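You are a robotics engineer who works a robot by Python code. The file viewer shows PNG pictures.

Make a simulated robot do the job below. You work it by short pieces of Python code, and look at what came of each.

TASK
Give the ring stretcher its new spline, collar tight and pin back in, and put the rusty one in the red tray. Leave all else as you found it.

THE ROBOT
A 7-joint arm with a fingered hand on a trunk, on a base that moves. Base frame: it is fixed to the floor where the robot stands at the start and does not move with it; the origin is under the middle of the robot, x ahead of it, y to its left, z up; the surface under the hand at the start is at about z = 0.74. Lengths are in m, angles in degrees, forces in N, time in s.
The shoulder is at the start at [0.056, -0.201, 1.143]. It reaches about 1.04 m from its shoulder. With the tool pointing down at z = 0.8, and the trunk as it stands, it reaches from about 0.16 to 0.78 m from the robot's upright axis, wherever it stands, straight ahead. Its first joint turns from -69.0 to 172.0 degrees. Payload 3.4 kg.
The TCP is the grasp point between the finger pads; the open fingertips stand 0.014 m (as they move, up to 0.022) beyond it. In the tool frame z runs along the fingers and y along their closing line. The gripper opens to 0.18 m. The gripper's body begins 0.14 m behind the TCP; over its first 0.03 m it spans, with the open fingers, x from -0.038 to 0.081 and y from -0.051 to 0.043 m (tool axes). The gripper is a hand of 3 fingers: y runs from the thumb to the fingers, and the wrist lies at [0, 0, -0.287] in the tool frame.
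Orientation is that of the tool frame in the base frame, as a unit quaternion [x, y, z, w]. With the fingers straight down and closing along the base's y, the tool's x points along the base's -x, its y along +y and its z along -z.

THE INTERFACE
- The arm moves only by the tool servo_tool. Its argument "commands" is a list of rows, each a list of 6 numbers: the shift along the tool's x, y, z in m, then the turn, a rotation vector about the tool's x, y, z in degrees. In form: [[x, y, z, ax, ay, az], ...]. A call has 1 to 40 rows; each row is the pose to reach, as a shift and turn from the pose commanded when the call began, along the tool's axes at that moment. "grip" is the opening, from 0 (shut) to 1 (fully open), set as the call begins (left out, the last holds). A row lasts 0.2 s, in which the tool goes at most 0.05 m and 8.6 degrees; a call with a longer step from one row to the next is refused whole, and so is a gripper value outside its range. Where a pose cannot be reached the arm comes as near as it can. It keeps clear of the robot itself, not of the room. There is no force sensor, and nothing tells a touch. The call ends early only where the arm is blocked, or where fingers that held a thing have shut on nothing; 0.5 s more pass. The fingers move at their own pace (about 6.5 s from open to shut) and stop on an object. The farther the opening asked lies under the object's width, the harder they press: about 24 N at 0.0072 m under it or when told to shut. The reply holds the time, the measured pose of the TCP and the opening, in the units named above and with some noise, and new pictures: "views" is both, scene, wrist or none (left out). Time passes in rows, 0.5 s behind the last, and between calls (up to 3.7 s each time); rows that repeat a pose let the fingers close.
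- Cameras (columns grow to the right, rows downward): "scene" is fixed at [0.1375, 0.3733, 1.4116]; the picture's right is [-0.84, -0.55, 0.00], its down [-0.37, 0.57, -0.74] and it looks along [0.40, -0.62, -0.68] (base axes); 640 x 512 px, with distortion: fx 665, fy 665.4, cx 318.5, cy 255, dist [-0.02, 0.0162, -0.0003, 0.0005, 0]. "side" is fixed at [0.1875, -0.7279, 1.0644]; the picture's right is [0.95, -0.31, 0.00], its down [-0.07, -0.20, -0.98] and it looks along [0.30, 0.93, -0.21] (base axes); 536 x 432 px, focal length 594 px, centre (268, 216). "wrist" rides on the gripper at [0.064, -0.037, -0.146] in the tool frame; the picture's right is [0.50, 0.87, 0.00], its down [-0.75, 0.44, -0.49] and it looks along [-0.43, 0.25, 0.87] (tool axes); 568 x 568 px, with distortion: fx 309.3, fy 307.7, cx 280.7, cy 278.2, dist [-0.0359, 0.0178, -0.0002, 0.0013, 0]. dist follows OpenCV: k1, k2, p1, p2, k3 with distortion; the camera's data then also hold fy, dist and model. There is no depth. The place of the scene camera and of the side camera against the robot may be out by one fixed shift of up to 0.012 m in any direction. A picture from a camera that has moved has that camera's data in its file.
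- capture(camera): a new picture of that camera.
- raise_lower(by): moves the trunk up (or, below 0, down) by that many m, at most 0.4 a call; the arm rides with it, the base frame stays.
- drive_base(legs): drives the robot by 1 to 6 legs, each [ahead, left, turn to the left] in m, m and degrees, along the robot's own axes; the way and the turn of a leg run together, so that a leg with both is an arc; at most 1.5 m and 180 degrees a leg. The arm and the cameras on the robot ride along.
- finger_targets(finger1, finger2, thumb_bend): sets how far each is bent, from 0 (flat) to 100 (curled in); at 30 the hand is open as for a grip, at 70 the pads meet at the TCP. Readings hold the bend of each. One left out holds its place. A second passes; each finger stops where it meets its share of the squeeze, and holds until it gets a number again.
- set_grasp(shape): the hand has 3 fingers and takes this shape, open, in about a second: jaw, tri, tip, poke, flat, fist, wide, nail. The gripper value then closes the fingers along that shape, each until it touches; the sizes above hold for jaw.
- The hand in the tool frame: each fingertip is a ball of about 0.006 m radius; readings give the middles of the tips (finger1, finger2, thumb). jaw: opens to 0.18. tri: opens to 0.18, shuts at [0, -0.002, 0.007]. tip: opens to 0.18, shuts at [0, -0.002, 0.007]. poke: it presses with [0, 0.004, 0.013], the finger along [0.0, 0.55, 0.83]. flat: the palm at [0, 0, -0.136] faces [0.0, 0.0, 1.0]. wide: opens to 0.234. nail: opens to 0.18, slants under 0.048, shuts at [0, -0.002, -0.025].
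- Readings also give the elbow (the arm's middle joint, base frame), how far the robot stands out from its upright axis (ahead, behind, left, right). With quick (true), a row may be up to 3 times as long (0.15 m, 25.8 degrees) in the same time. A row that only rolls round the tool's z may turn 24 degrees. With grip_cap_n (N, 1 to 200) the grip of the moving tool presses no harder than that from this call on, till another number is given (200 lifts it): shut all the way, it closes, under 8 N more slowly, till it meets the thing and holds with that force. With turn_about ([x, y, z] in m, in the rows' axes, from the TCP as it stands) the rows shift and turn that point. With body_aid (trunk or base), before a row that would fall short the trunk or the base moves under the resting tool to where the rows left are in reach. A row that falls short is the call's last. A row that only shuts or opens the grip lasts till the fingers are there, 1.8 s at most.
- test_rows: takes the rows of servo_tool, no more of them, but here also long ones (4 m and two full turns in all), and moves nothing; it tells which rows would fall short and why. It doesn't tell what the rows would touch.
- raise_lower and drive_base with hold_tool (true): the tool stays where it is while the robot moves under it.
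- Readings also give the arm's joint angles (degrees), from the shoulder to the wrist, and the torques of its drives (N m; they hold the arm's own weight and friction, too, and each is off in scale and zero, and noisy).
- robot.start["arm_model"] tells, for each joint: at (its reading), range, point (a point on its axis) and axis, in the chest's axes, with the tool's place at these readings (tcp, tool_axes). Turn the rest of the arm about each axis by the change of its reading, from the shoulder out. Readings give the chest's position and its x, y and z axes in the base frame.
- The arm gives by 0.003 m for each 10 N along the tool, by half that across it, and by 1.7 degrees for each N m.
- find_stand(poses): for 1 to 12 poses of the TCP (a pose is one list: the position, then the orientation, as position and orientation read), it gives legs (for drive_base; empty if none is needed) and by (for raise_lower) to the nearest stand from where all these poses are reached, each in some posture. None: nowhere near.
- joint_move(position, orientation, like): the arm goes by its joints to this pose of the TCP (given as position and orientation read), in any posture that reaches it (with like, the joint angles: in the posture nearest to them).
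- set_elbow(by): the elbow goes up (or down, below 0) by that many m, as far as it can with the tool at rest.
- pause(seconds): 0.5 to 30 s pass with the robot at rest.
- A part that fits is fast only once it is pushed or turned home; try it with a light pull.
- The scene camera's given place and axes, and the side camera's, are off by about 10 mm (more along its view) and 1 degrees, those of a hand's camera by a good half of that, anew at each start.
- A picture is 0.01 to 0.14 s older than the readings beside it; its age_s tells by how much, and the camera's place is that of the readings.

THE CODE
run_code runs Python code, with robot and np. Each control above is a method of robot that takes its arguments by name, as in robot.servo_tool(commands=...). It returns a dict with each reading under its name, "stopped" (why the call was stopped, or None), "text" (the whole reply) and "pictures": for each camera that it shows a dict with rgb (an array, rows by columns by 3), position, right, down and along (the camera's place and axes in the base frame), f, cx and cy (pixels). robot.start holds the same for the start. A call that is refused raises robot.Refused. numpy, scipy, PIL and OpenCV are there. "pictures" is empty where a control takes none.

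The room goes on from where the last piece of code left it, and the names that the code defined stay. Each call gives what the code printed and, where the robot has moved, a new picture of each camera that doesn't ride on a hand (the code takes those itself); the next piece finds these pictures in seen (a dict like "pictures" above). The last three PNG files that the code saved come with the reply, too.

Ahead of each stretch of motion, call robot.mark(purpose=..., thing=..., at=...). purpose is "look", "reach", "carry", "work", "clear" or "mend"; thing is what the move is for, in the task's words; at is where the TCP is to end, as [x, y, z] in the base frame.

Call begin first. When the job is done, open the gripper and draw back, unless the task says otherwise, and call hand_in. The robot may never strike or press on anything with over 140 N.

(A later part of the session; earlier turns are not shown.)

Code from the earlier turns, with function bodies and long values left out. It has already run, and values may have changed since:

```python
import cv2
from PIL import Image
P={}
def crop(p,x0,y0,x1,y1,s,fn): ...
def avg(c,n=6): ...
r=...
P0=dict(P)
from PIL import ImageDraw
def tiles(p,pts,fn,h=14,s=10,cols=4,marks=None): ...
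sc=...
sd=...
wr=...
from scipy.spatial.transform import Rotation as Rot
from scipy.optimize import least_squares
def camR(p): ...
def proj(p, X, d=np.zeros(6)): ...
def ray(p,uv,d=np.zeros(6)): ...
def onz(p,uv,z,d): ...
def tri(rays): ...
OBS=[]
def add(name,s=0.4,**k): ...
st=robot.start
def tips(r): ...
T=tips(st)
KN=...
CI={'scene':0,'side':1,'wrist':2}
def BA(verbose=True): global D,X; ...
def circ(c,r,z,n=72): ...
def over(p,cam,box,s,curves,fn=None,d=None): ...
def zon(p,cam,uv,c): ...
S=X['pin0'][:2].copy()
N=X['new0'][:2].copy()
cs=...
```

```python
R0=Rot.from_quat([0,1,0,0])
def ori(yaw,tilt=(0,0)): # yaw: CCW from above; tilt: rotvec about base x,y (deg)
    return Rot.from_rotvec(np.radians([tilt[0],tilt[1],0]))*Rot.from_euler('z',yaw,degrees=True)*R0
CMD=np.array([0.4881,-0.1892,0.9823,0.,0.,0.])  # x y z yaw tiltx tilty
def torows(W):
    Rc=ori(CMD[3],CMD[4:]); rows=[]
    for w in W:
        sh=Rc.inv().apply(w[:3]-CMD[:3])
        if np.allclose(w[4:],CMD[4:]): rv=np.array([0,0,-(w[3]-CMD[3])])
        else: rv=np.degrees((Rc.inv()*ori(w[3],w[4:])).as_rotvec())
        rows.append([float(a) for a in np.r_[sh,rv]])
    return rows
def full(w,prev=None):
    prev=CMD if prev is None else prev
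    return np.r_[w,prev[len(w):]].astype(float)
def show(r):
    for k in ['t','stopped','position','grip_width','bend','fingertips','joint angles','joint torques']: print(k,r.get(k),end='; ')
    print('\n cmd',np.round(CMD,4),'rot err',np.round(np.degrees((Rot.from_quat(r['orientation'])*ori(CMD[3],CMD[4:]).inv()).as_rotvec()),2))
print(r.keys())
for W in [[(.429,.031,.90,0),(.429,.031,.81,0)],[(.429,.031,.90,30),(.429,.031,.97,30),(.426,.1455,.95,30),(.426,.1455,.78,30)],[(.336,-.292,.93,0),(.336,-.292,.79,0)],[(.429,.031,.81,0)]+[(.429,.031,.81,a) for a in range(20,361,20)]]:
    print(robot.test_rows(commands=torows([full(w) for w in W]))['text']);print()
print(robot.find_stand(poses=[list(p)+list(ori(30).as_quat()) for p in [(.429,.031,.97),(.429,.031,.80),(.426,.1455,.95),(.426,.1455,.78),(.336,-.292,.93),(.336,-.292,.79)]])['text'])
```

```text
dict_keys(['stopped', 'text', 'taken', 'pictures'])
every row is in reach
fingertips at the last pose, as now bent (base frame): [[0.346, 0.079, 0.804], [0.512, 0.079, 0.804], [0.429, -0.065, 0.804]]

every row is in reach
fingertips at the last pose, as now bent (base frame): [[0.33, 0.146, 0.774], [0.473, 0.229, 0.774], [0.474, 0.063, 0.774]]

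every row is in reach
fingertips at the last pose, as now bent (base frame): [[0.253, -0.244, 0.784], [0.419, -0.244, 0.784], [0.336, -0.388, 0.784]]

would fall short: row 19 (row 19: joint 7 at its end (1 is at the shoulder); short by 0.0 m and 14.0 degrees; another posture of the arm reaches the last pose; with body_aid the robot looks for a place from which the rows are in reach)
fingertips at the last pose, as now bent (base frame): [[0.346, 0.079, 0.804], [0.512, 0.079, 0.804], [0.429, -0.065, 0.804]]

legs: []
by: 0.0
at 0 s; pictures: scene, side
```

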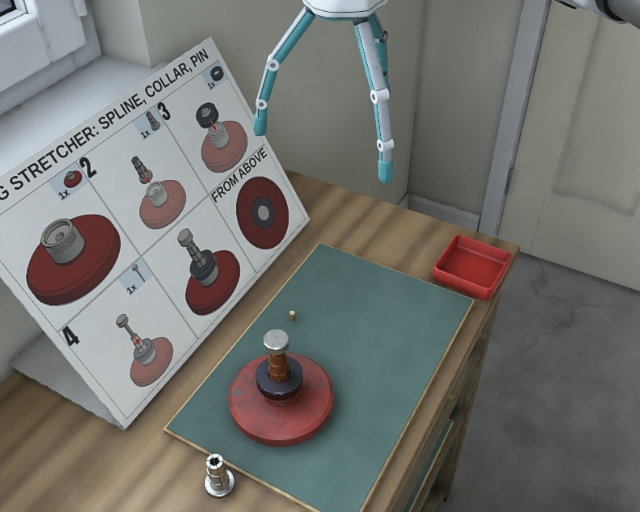

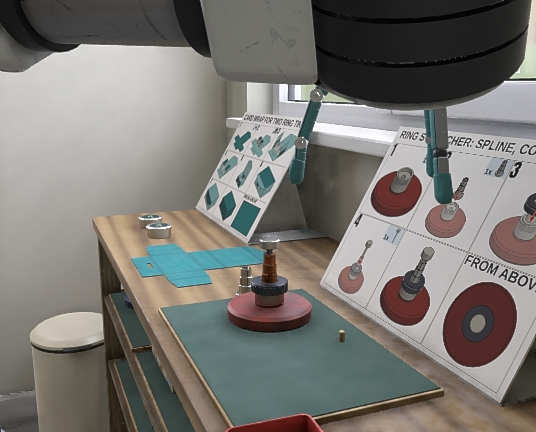

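```python
from scipy.ndimage import gaussian_filter1d
def path(pts,v=0.12,w=35,n=None,blend=0.0):
    Q=[CMD.copy()]
    for p in pts: Q.append(full(p,Q[-1]))
    Q=np.array(Q); dq=np.diff(Q,axis=0)
    dt=np.maximum(np.maximum(np.linalg.norm(dq[:,:3],axis=1)/v,np.linalg.norm(dq[:,3:],axis=1)/w),1e-6)
    t=np.r_[0,np.cumsum(dt)]
    if n is None: n=int(np.clip(np.ceil(t[-1]*1.5/0.2),3,40))
    M=2001; tt=np.linspace(0,t[-1],M); F=np.array([np.interp(tt,t,Q[:,i]) for i in range(6)]).T
    if blend>0:
        sg=blend/v/t[-1]*M; k=min(int(4*sg)+1,M-1)
        G=np.r_[2*F[0]-F[k:0:-1],F,2*F[-1]-F[-2:-k-2:-1]]; F=gaussian_filter1d(G,sg,axis=0)[k:k+M]
    u=np.arange(1,n+1)/n; s=3*u**2-2*u**3
    W=np.array([np.interp(s*t[-1],tt,F[:,i]) for i in range(6)]).T; W[-1]=Q[-1]
    return W
LOG=[]
def run(W,quiet=False,**k):
    global CMD,R
    R=robot.servo_tool(commands=torows(W),**k)
    CMD=np.array(W[-1]).copy(); LOG.append((CMD.copy(),{a:b for a,b in R.items() if a!='pictures'}))
    if R['stopped']: print('STOPPED',R['text'])
    if not quiet: show(R)
    return R
def go(pts,v=0.12,w=26,n=None,blend=0.0,**k): return run(path(pts,v,w,n,blend),**k)
def hold(n=1,**k): return run([CMD.copy()]*n,**k)
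def snap(n=4):
    return {c:avg2(c,n) for c in ['scene','side','wrist']}
def avg2(c,n=4):
    ps=[robot.capture(camera=c)['pictures'][c] for i in range(n)]
    p=dict(ps[-1]); p['rgb']=np.clip(np.mean([q['rgb'] for q in ps],0)+.5,0,255).astype(np.uint8)
    for k in ['position','right','down','along']: p[k]=np.mean([q[k] for q in ps],0)
    return p
robot.mark(purpose='reach',thing='pin',at=[float(S[0]),float(S[1]),0.90])
go([(S[0],S[1],0.93,40),(S[0],S[1],0.902,40)],blend=0.015,n=18,grip=0.28)
print(R['text'])
P1=snap()
print(P1['wrist']['position'],P1['scene']['position'],P1['side']['position'])
T=tips(R)
cs=[circ(S,.013,.864),circ(S,.026,.804),circ(N,.008,.7897),T,np.array(list(X.values()))]
over(P1['scene'],'scene',(190,230,370,430),6,cs,'a.png');over(P1['side'],'side',(200,170,350,320),8,cs,'b.png');over(P1['wrist'],'wrist',(0,0,568,568),2,cs,'c.png')
```

```text
t 4.7; stopped None; position [0.4288, 0.032, 0.9022]; grip_width 0.0496; bend [59.0, 59.0, 59.0]; fingertips [[0.0268, 0.016, 0.0074], [-0.0269, 0.0163, 0.0063], [0.0002, -0.0309, 0.0072]]; joint angles [97.7, 22.7, -83.4, 107.0, -87.8, 96.5, 134.8]; joint torques [24.02, 0.82, 10.15, -2.61, 0.86, 0.08, 0.12]; 
 cmd [4.289e-01 3.060e-02 9.020e-01 4.000e+01 0.000e+00 0.000e+00] rot err [ 0.04 -0.11 -0.23]
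t: 4.7
position: [0.4288, 0.032, 0.9022]
orientation: [-0.34, 0.94, 0.0, 0.001]
grip_width: 0.0496
shape: jaw
bend: [59.0, 59.0, 59.0]
fingertips: [[0.0268, 0.016, 0.0074], [-0.0269, 0.0163, 0.0063], [0.0002, -0.0309, 0.0072]]
joint angles: [97.7, 22.7, -83.4, 107.0, -87.8, 96.5, 134.8]
joint torques: [24.02, 0.82, 10.15, -2.61, 0.86, 0.08, 0.12]
elbow: [0.4246, -0.3193, 1.153]
joints allow a turn about the tool's z of: [40.0, -300.0]
trunk travel left (down, up): [-0.252, 0.291]
robot x, y, heading: [-0.0014, -0.0003, -0.1]
stands out: [0.535, 0.256, 0.238, 0.387]
chest position: [0.04, -0.002, 1.146]
chest axes: [[0.9921, 0.0003, -0.1253], [0.0, 1.0, 0.0025], [0.1253, -0.0025, 0.9921]]
[ 0.4017 -0.0363  1.0486] [0.1375 0.3733 1.4116] [ 0.1875 -0.7279  1.0644]
at 5 s; pictures: scene, side, a.png, b.png, c.png
```

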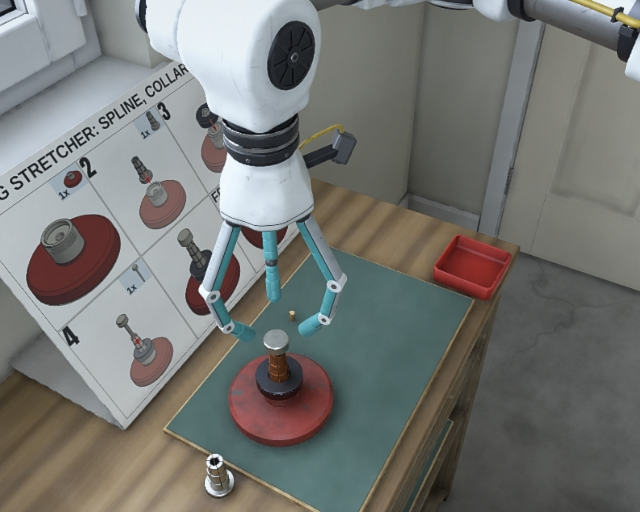

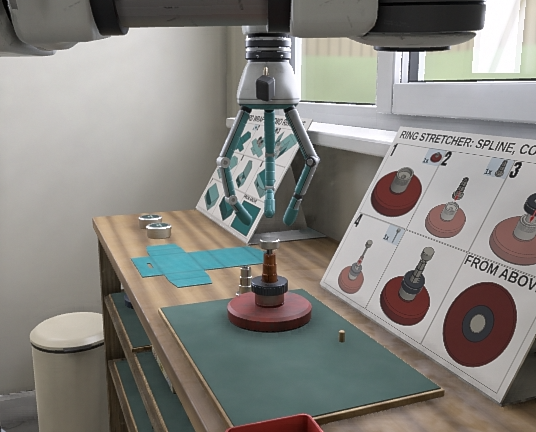

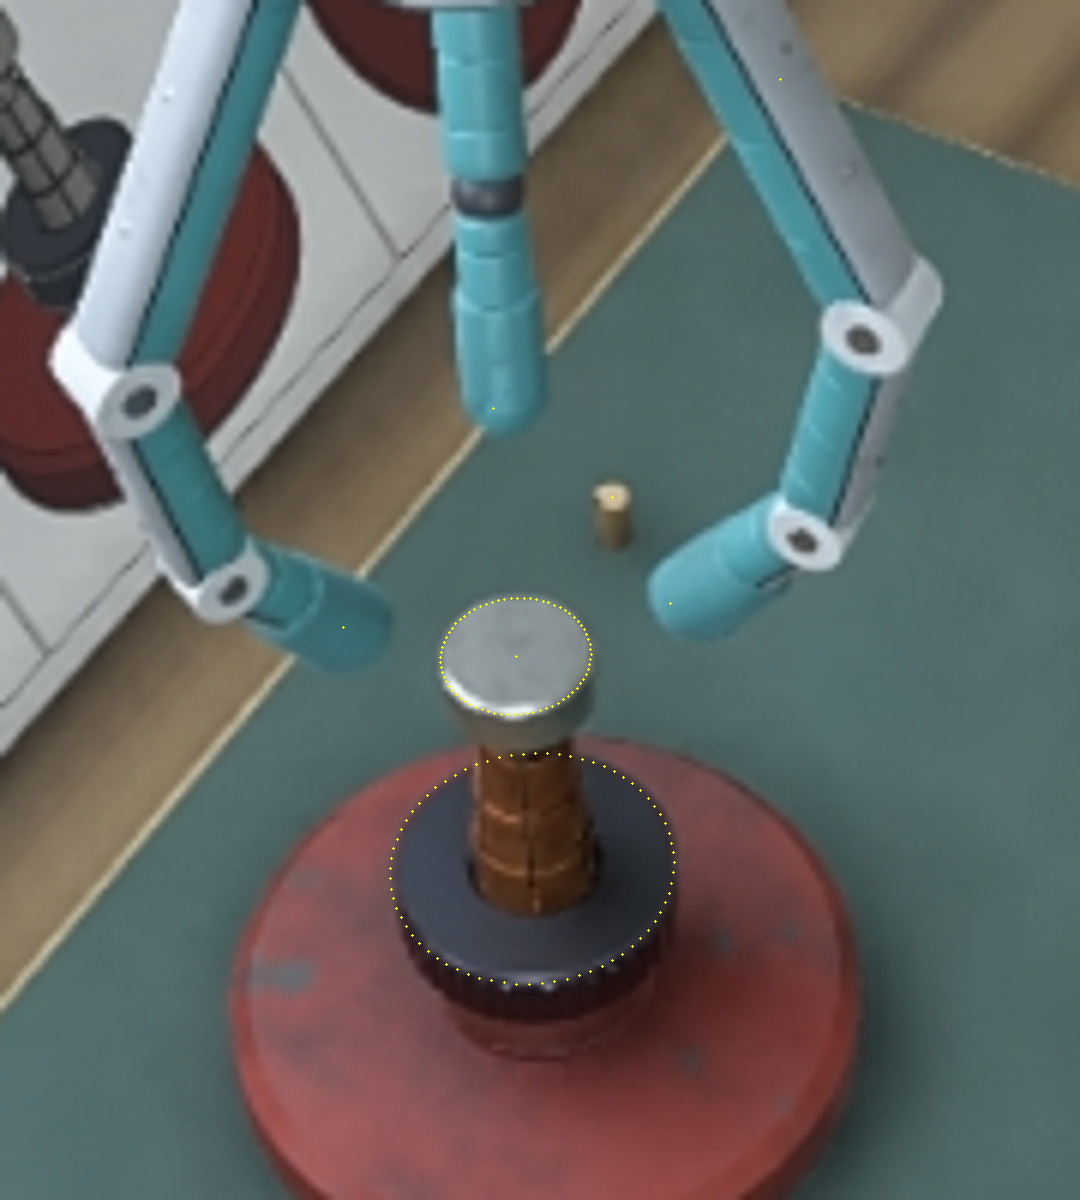

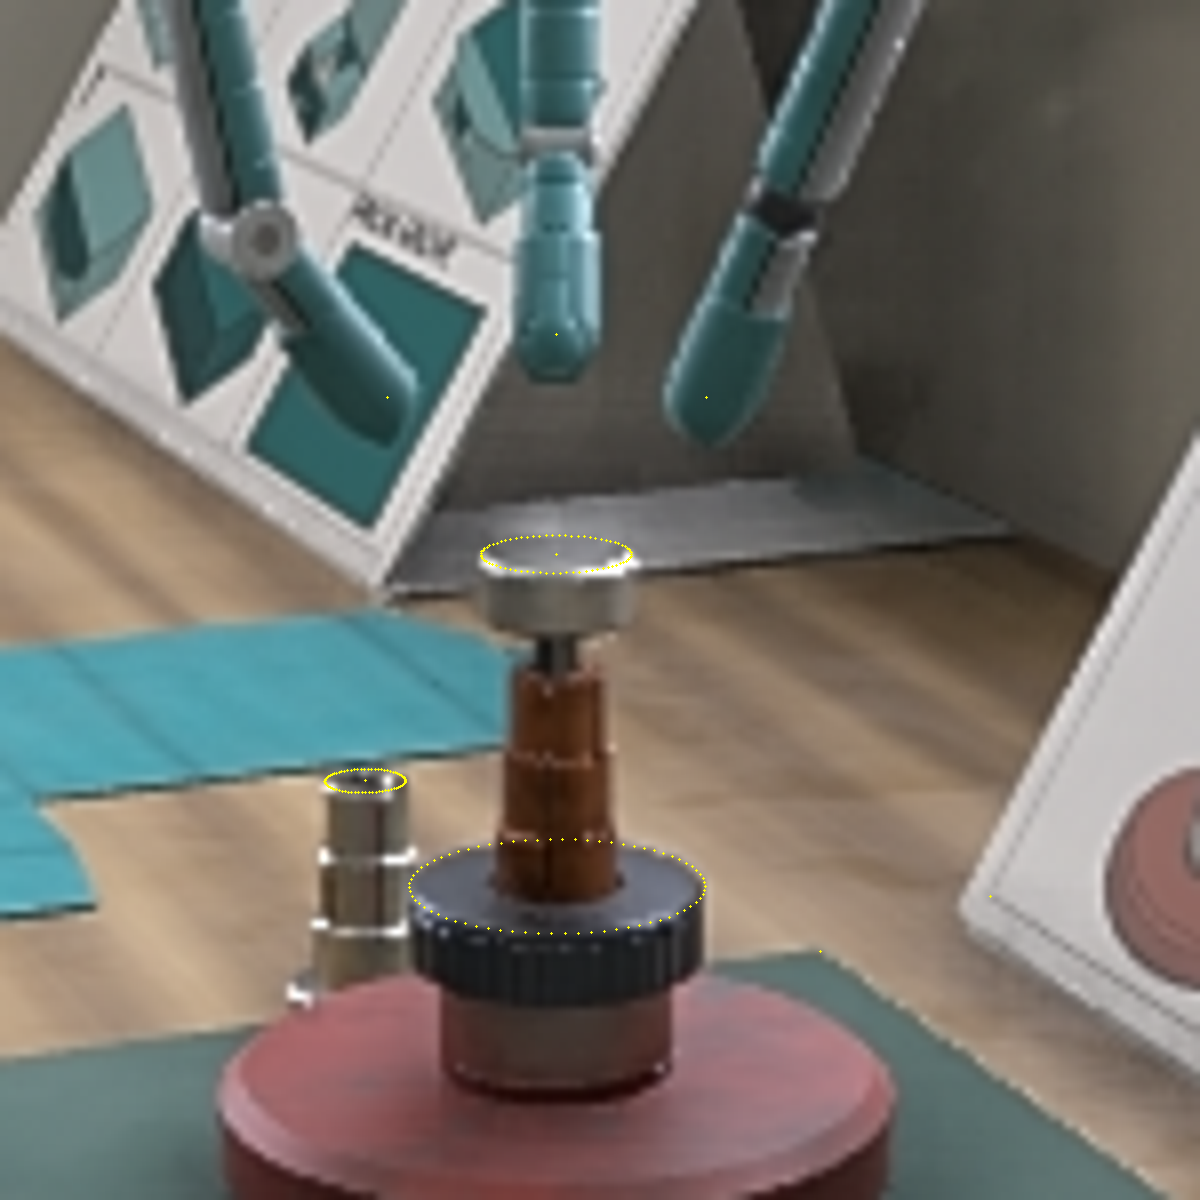

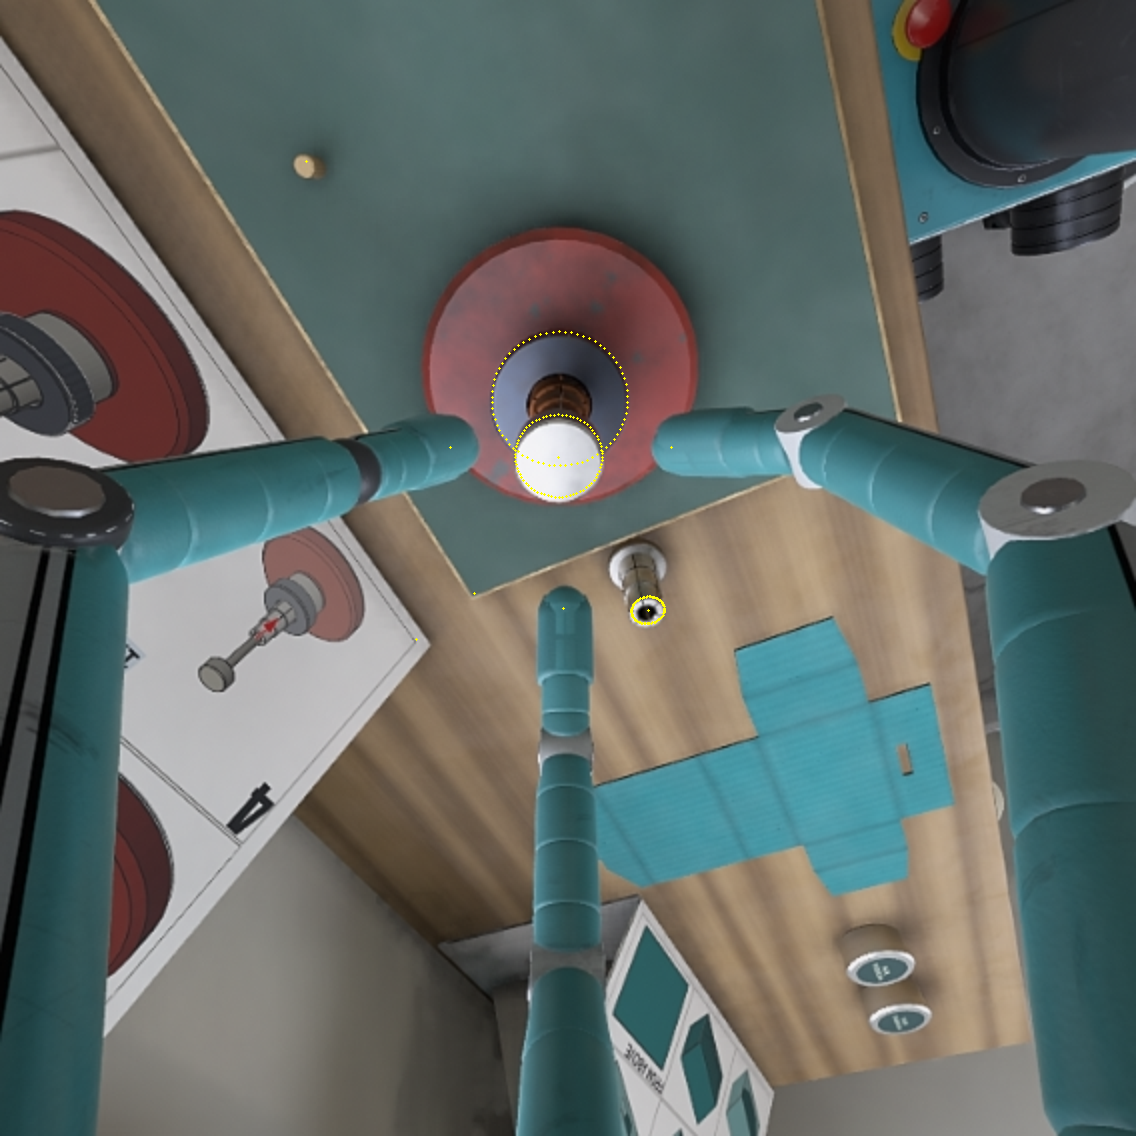

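```python
np.set_printoptions(suppress=True)
tiles(P1['wrist'],[(279.8,230.3),(152.3,83.5),(323.5,305.8),(237.5,297.5),(208.3,321)],'a.png',h=26,s=7,cols=3)
crop(P1['wrist'],200,100,360,330,5,'b.png')
crop(P1['wrist'],80,250,200,360,8,'c.png')
```

```text
at 5 s; pictures: a.png, b.png, c.png
```

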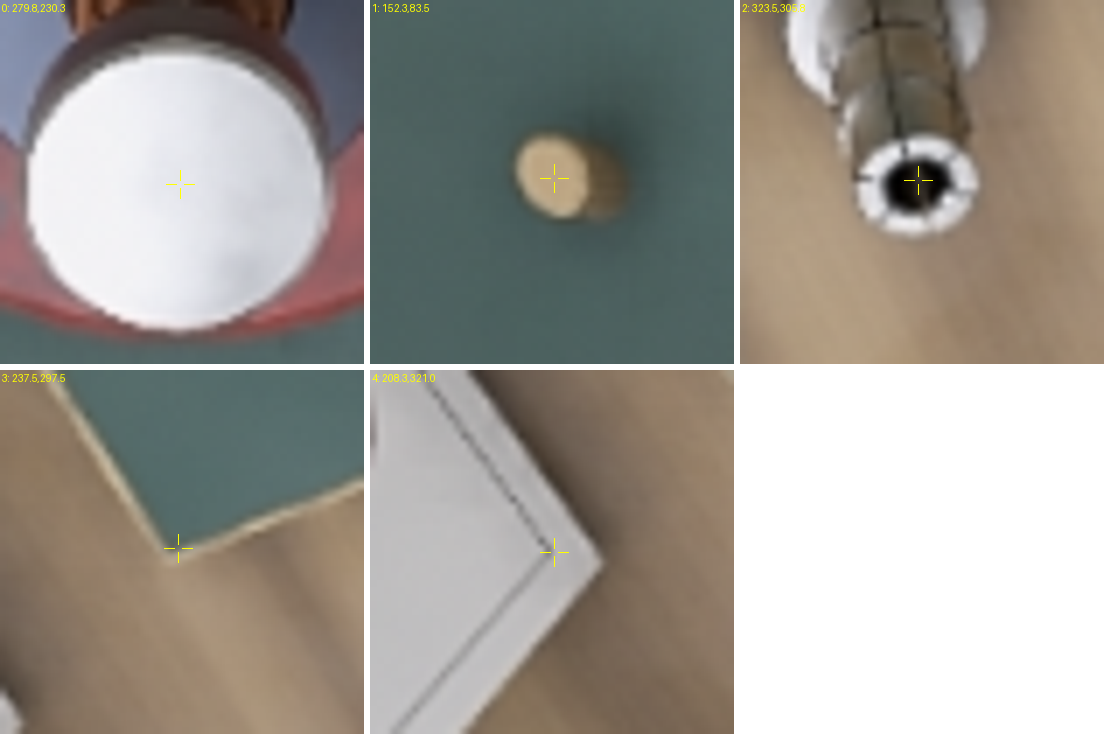

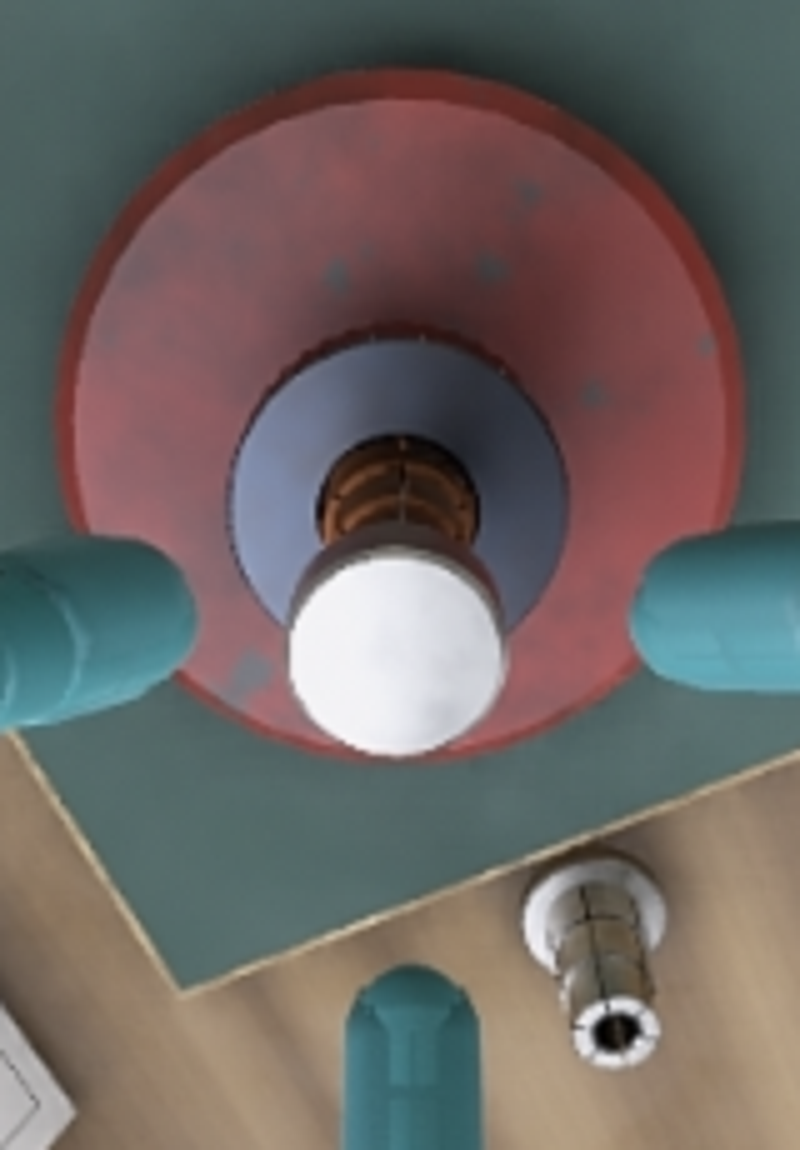

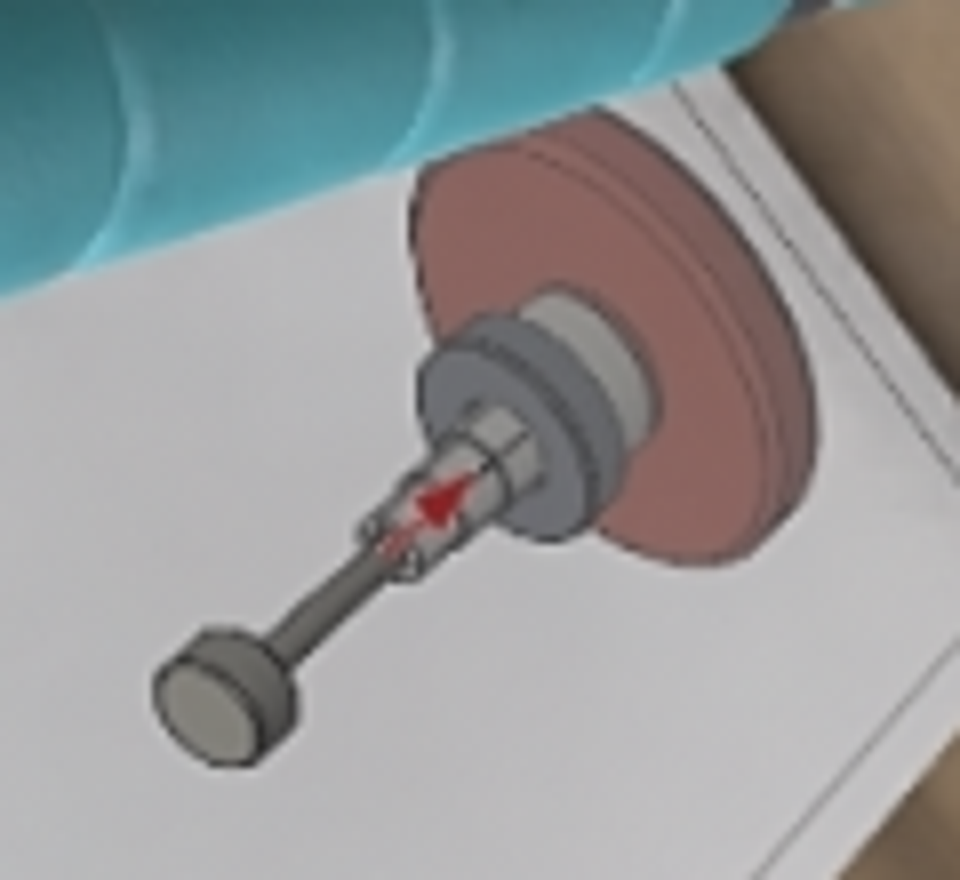

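```python
for n,uv in dict(pin0=(279.5,230.9),peg=(152.0,83.2),new0=(323.2,306.4),matA=(236.7,298.2),cBL=(207.8,321.1)).items(): OBS.append((n,'wrist',P1['wrist'],np.array(uv),0.4))
CAMP=np.array([0.064,-0.037,-0.146]); 
CAMR=camR(dict(right=[0.5,0.866,0],down=[-0.7546,0.4356,-0.4908],along=[-0.425,0.2454,0.8712]))
def toolpose(pw):
    Rt=camR(pw).T@CAMR
    return pw['position']-Rt@CAMP, Rot.from_matrix(Rt)
tp,tr=toolpose(P1['wrist']); print(tp,np.degrees((tr*ori(40).inv()).as_rotvec()))
print(toolpose(P0['wrist'])[0])
print(np.array([robot.capture(camera='wrist')['pictures']['wrist']['position'] for i in range(5)]))
T=tp+tr.apply([[0.0268,0.0158,.007],[-0.0268,0.0158,.007],[0,-.031,.007]])
KN+= [('scene',P1['scene'],T[0],(305,330),1.),('scene',P1['scene'],T[1],(248.7,335.3),1.),('scene',P1['scene'],T[2],(273.7,297),1.),
('side',P1['side'],T[0],(247.3,220.3),1.),('side',P1['side'],T[1],(269.4,213.1),1.),('side',P1['side'],T[2],(288.3,220.6),1.),
('wrist',P1['wrist'],T[0],(339,222),1.5),('wrist',P1['wrist'],T[1],(282.4,304),1.5),('wrist',P1['wrist'],T[2],(226.5,222.5),1.5)]
BA()
```

```text
[0.42796187 0.03337009 0.90286945] [ 0.11343331 -0.29301763 -0.22414439]
[ 0.48919675 -0.18831747  0.98210115]
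[[ 0.4017 -0.0363  1.0486]
 [ 0.4017 -0.0363  1.0486]
 [ 0.4017 -0.0363  1.0486]
 [ 0.4017 -0.0363  1.0486]
 [ 0.4017 -0.0363  1.0486]]
cost 31.647502594616927 60
scene [-5.6  7.5  8.1] [-0.62 -0.71  0.08]
side [-2.3 -0.9 -1. ] [ 0.52 -0.22  0.09]
wrist [-1.3  2.5 11.3] [-0.2   0.28  0.3 ]
cBL [0.5619 0.1482 0.7536] [0.9 1.1 1.2]
cBR [ 0.5914 -0.252   0.7519] [1.2 0.8 1.4]
cTR [ 0.7366 -0.2504  1.0066] [1.6 0.8 1.2]
matA [0.5179 0.132  0.7513] [0.8 1.  1.1]
matB [ 0.5438 -0.2207  0.7506] [1.  0.7 1.2]
new0 [0.4269 0.1484 0.7912] [0.6 0.8 0.9]
peg [ 0.4918 -0.0771  0.7651] [0.6 0.6 0.9]
pin0 [0.4296 0.0332 0.8648] [0.4 0.4 0.6]
at 5 s; pictures: none, as the robot has not moved
```

```python
robot.mark(purpose='reach',thing='pin',at=[0.4303,0.0305,0.8652])
go([(0.4303,0.0305,0.8652)],v=0.05)
hold(1,grip=0,grip_cap_n=15)
P2=snap()
S=X['pin0'][:2].copy(); N=X['new0'][:2].copy()
print(toolpose(P2['wrist'])[0])
cs=[circ(S,.013,.8648),circ(S,.026,.8045),circ(N,.008,.7912),tips(R)]
over(P2['scene'],'scene',(210,270,350,430),6,cs,'a.png');over(P2['side'],'side',(215,200,335,320),8,cs,'b.png');over(P2['wrist'],'wrist',(180,130,380,360),4,cs,'c.png')
```

```text
t 6.2; stopped None; position [0.4298, 0.0309, 0.8673]; grip_width 0.0496; bend [59.0, 59.0, 59.0]; fingertips [[0.0268, 0.016, 0.0074], [-0.0269, 0.0163, 0.0063], [0.0002, -0.0309, 0.0072]]; joint angles [94.8, 23.1, -85.5, 107.4, -91.1, 94.2, 133.9]; joint torques [23.4, 1.35, 9.62, -2.09, 0.79, -0.05, -0.01]; 
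 cmd [ 0.4303  0.0305  0.8652 40.      0.      0.    ] rot err [-0.07 -0.15  0.13]
t 8.1; stopped None; position [0.4301, 0.0309, 0.8667]; grip_width 0.0231; bend [66.0, 65.0, 65.0]; fingertips [[0.0132, 0.0077, 0.0069], [-0.0154, 0.0096, 0.0063], [-0.0005, -0.0159, 0.008]]; joint angles [94.8, 23.0, -85.5, 107.3, -91.3, 94.1, 133.9]; joint torques [23.01, 0.05, 10.24, -1.79, 1.07, -0.26, 0.02]; 
 cmd [ 0.4303  0.0305  0.8652 40.      0.      0.    ] rot err [-0.07 -0.15  0.13]
[0.42933296 0.03268614 0.86592589]
at 8 s; pictures: scene, side, a.png, b.png, c.png
```

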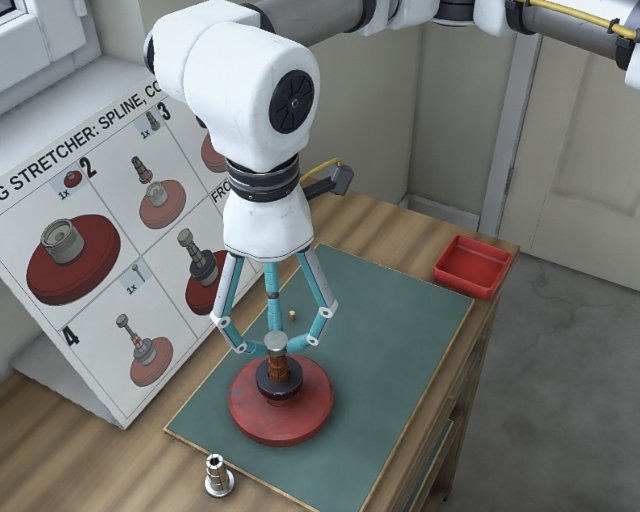

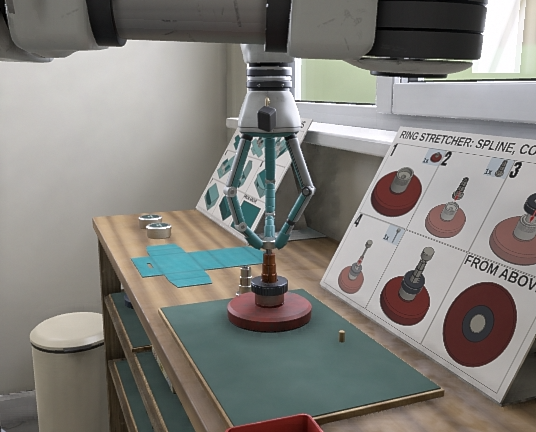

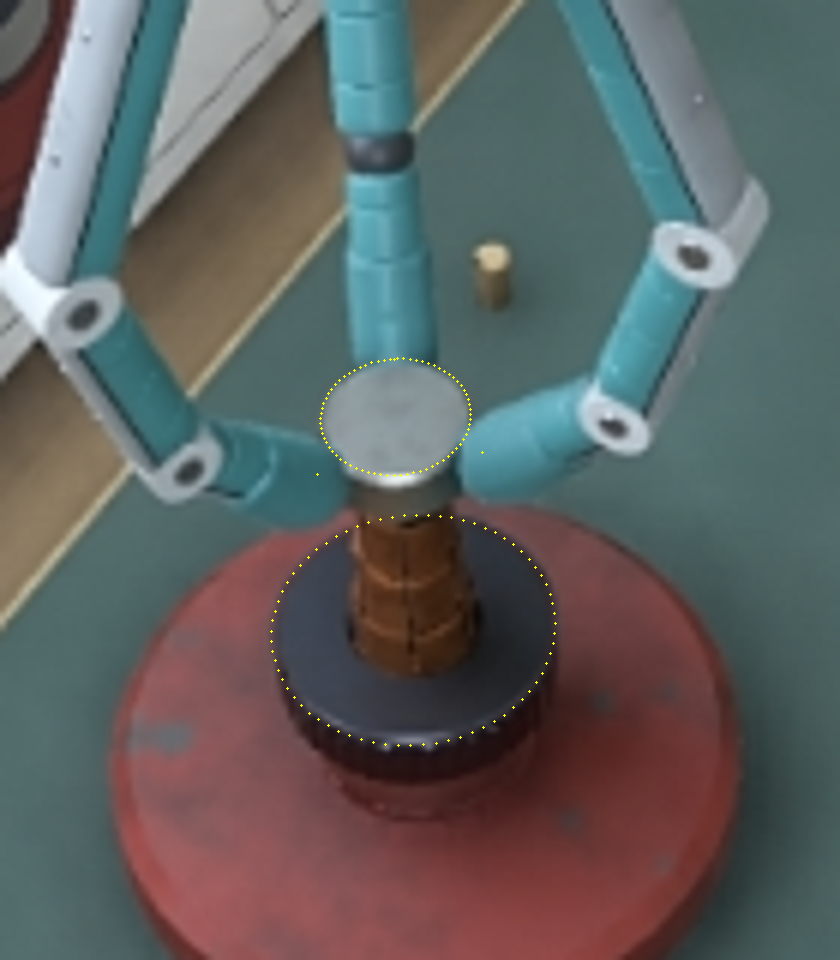

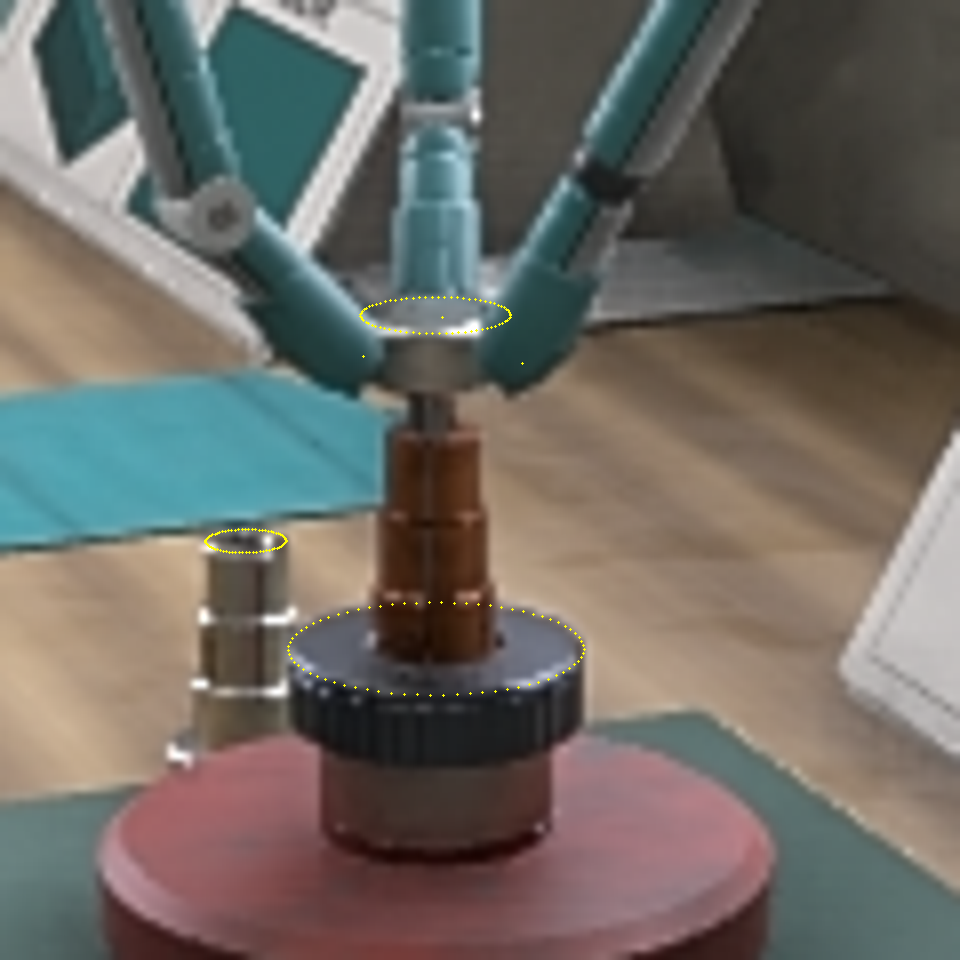

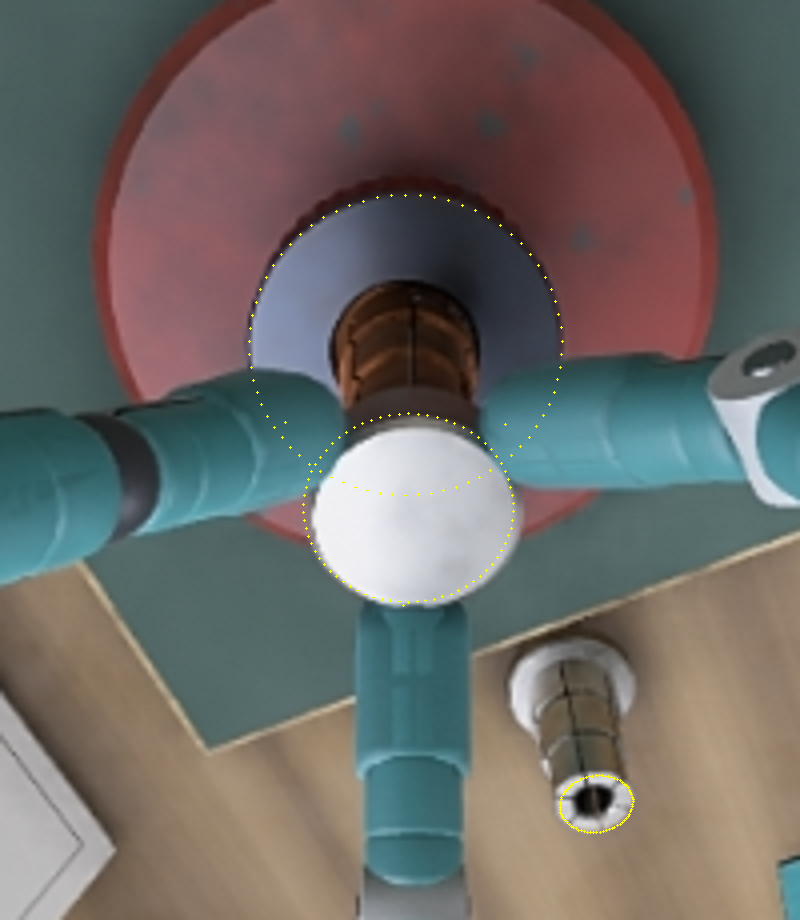

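```python
robot.mark(purpose='work',thing='pin',at=[0.4303,0.0305,0.962])
go([(0.4303,0.0305,0.962)],v=0.06)
P3=snap()
print(toolpose(P3['wrist'])[0])
cs=[circ(S,.026,.8045),circ(N,.008,.7912),np.array([[S[0],S[1],z] for z in np.arange(.84,.97,.01)])]
over(P3['scene'],'scene',(210,240,350,430),6,cs,'a.png');over(P3['side'],'side',(215,150,335,300),8,cs,'b.png');over(P3['wrist'],'wrist',(180,110,380,340),4,cs,'c.png')
```

```text
t 11.1; stopped None; position [0.4299, 0.0314, 0.9637]; grip_width 0.0234; bend [66.0, 65.0, 65.0]; fingertips [[0.0137, 0.009, 0.0074], [-0.0154, 0.0096, 0.0063], [-0.0004, -0.015, 0.0055]]; joint angles [102.7, 22.1, -80.2, 104.9, -82.1, 100.2, 133.7]; joint torques [24.25, 1.59, 10.33, -2.89, 1.0, 0.03, -0.05]; 
 cmd [ 0.4303  0.0305  0.962  40.      0.      0.    ] rot err [ 0.04 -0.11  0.13]
[0.43090818 0.03241449 0.96151818]
at 11 s; pictures: scene, side, a.png, b.png, c.png
```

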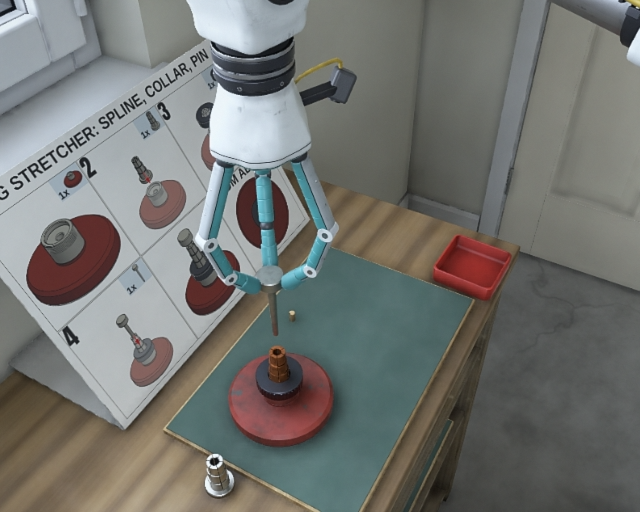

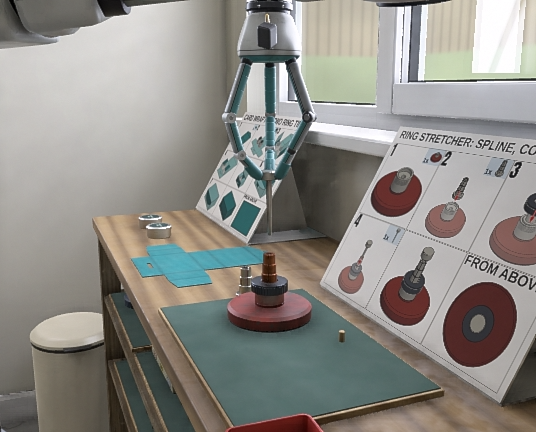

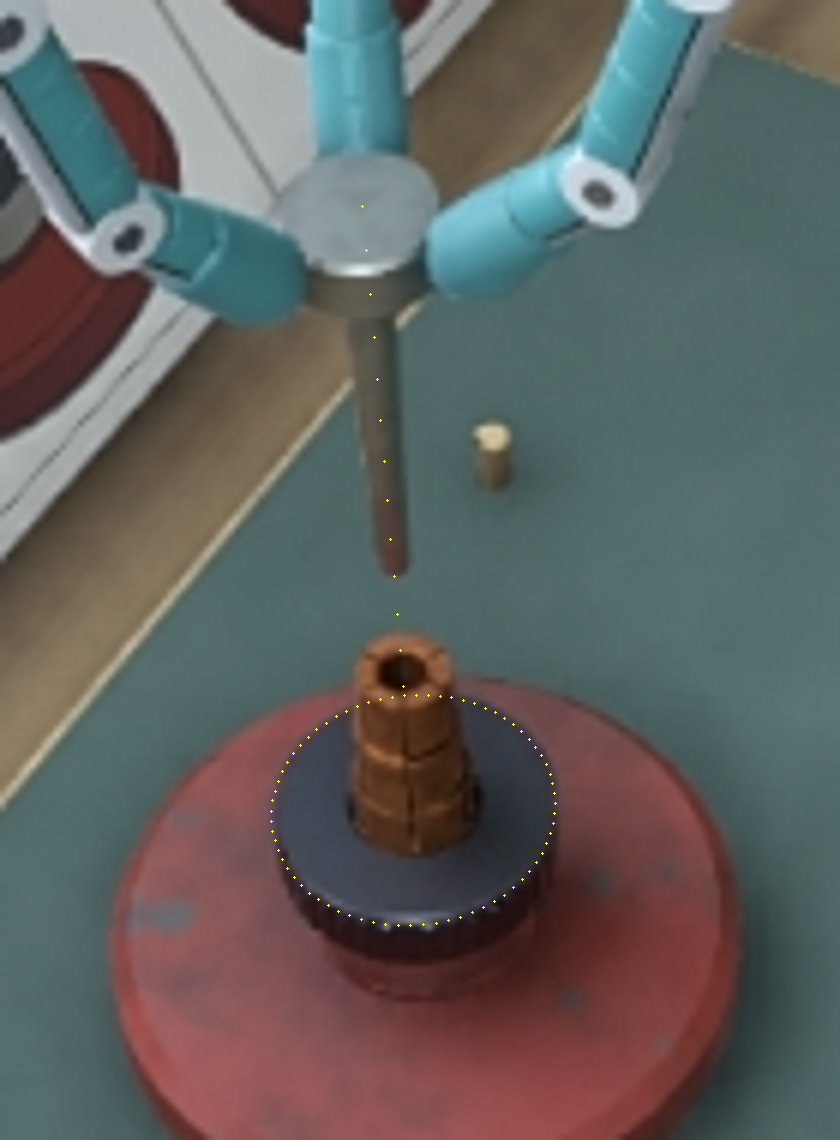

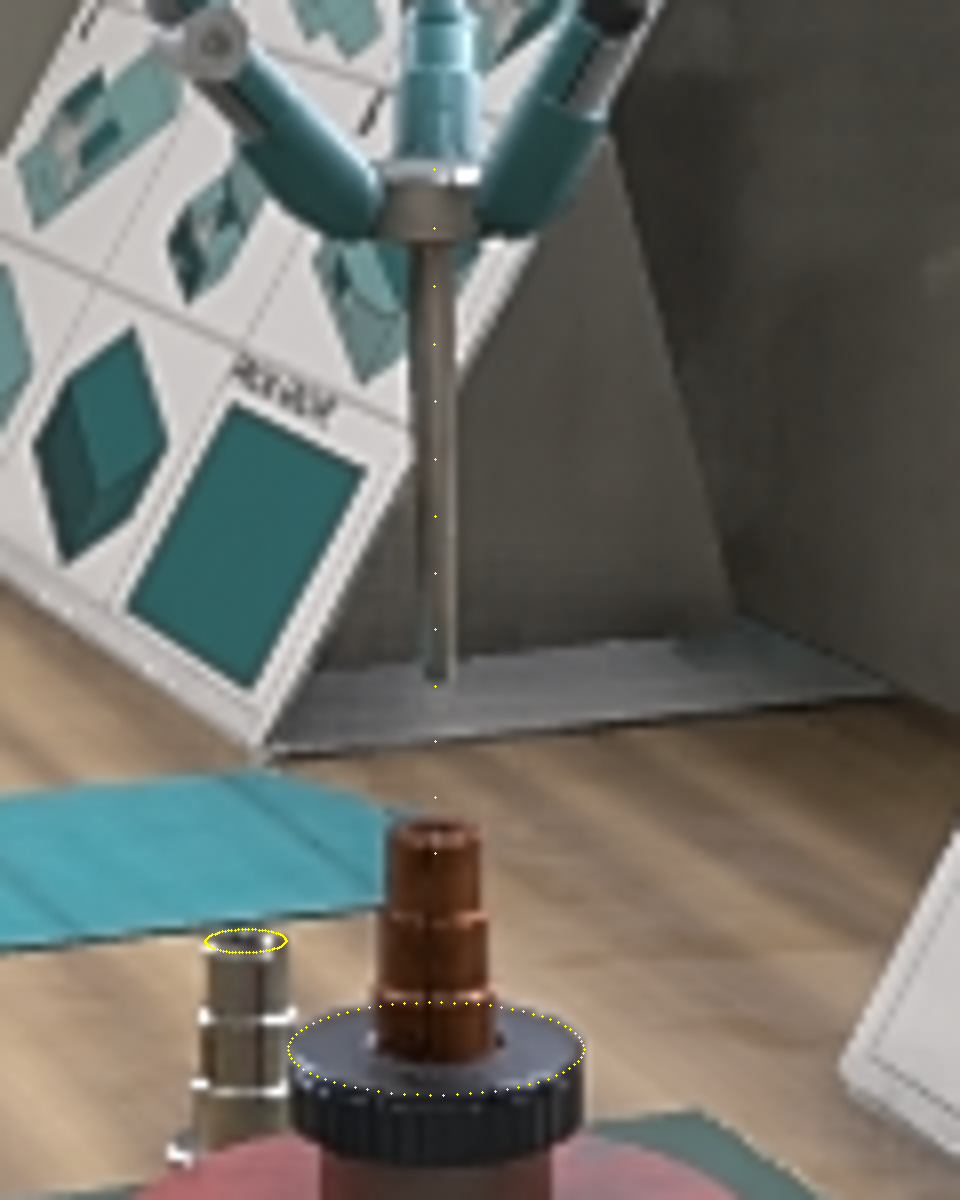

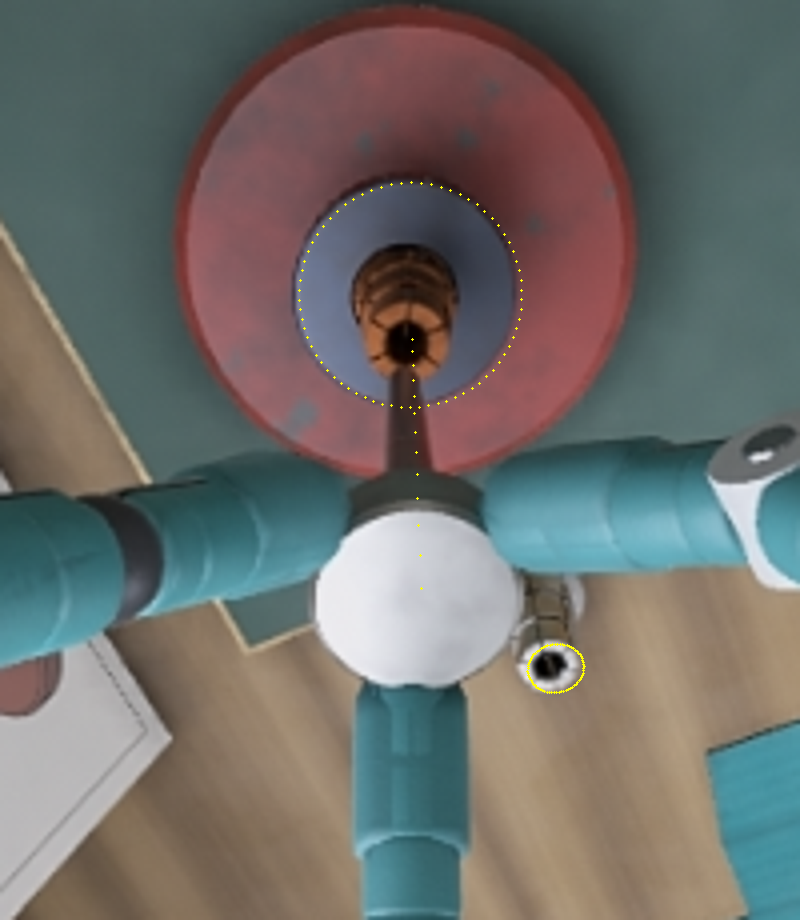

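```python
def tri2(Pp,**k): 
    rs=[ray(Pp[c],uv,D[c]) for c,uv in k.items()]; x=tri(rs)
    return x,[round(float(np.linalg.norm(np.cross(x-o,v))*1000),2) for o,v in rs]
print(tri2(P3,scene=(210+394/6,240+567/6),side=(215+440/8,150+682/8)))
print(tri2(P3,scene=(210+403/6,240+670/6),side=(215+434/8,150+829/8)))
print(tri2(P0,scene=(214.6,461.4),side=(245.8,267.6)))
robot.mark(purpose='carry',thing='pin',at=[0.4269,0.1454,0.888])
go([(0.4269,0.1454,0.93),(0.4269,0.1454,0.888)],v=0.09,blend=0.012)
P4=snap()
cs=[np.array([[N[0],N[1],z] for z in np.arange(.7912,.90,.01)])]
over(P4['scene'],'scene',(160,370,270,510),8,cs,'a.png');over(P4['side'],'side',(205,190,295,310),9,cs,'b.png');over(P4['wrist'],'wrist',(230,160,330,290),8,cs,'c.png')
```

```text
(array([0.43023997, 0.03216453, 0.87100971]), [0.17, 0.17])
(array([0.42937868, 0.03312417, 0.84447157]), [0.13, 0.13])
(array([0.42698196, 0.14850465, 0.79121686]), [0.03, 0.03])
t 14.2; stopped None; position [0.4268, 0.1467, 0.8895]; grip_width 0.0236; bend [66.0, 65.0, 65.0]; fingertips [[0.0139, 0.0084, 0.0058], [-0.0154, 0.0096, 0.0063], [-0.0004, -0.015, 0.0055]]; joint angles [98.2, 5.7, -86.2, 93.5, -88.9, 93.9, 137.7]; joint torques [24.19, 0.76, 10.71, -2.32, 0.87, -0.07, -0.04]; 
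 cmd [ 0.4269  0.1454  0.888  40.      0.      0.    ] rot err [ 0.04 -0.11  0.13]
at 14 s; pictures: scene, side, a.png, b.png, c.png
```

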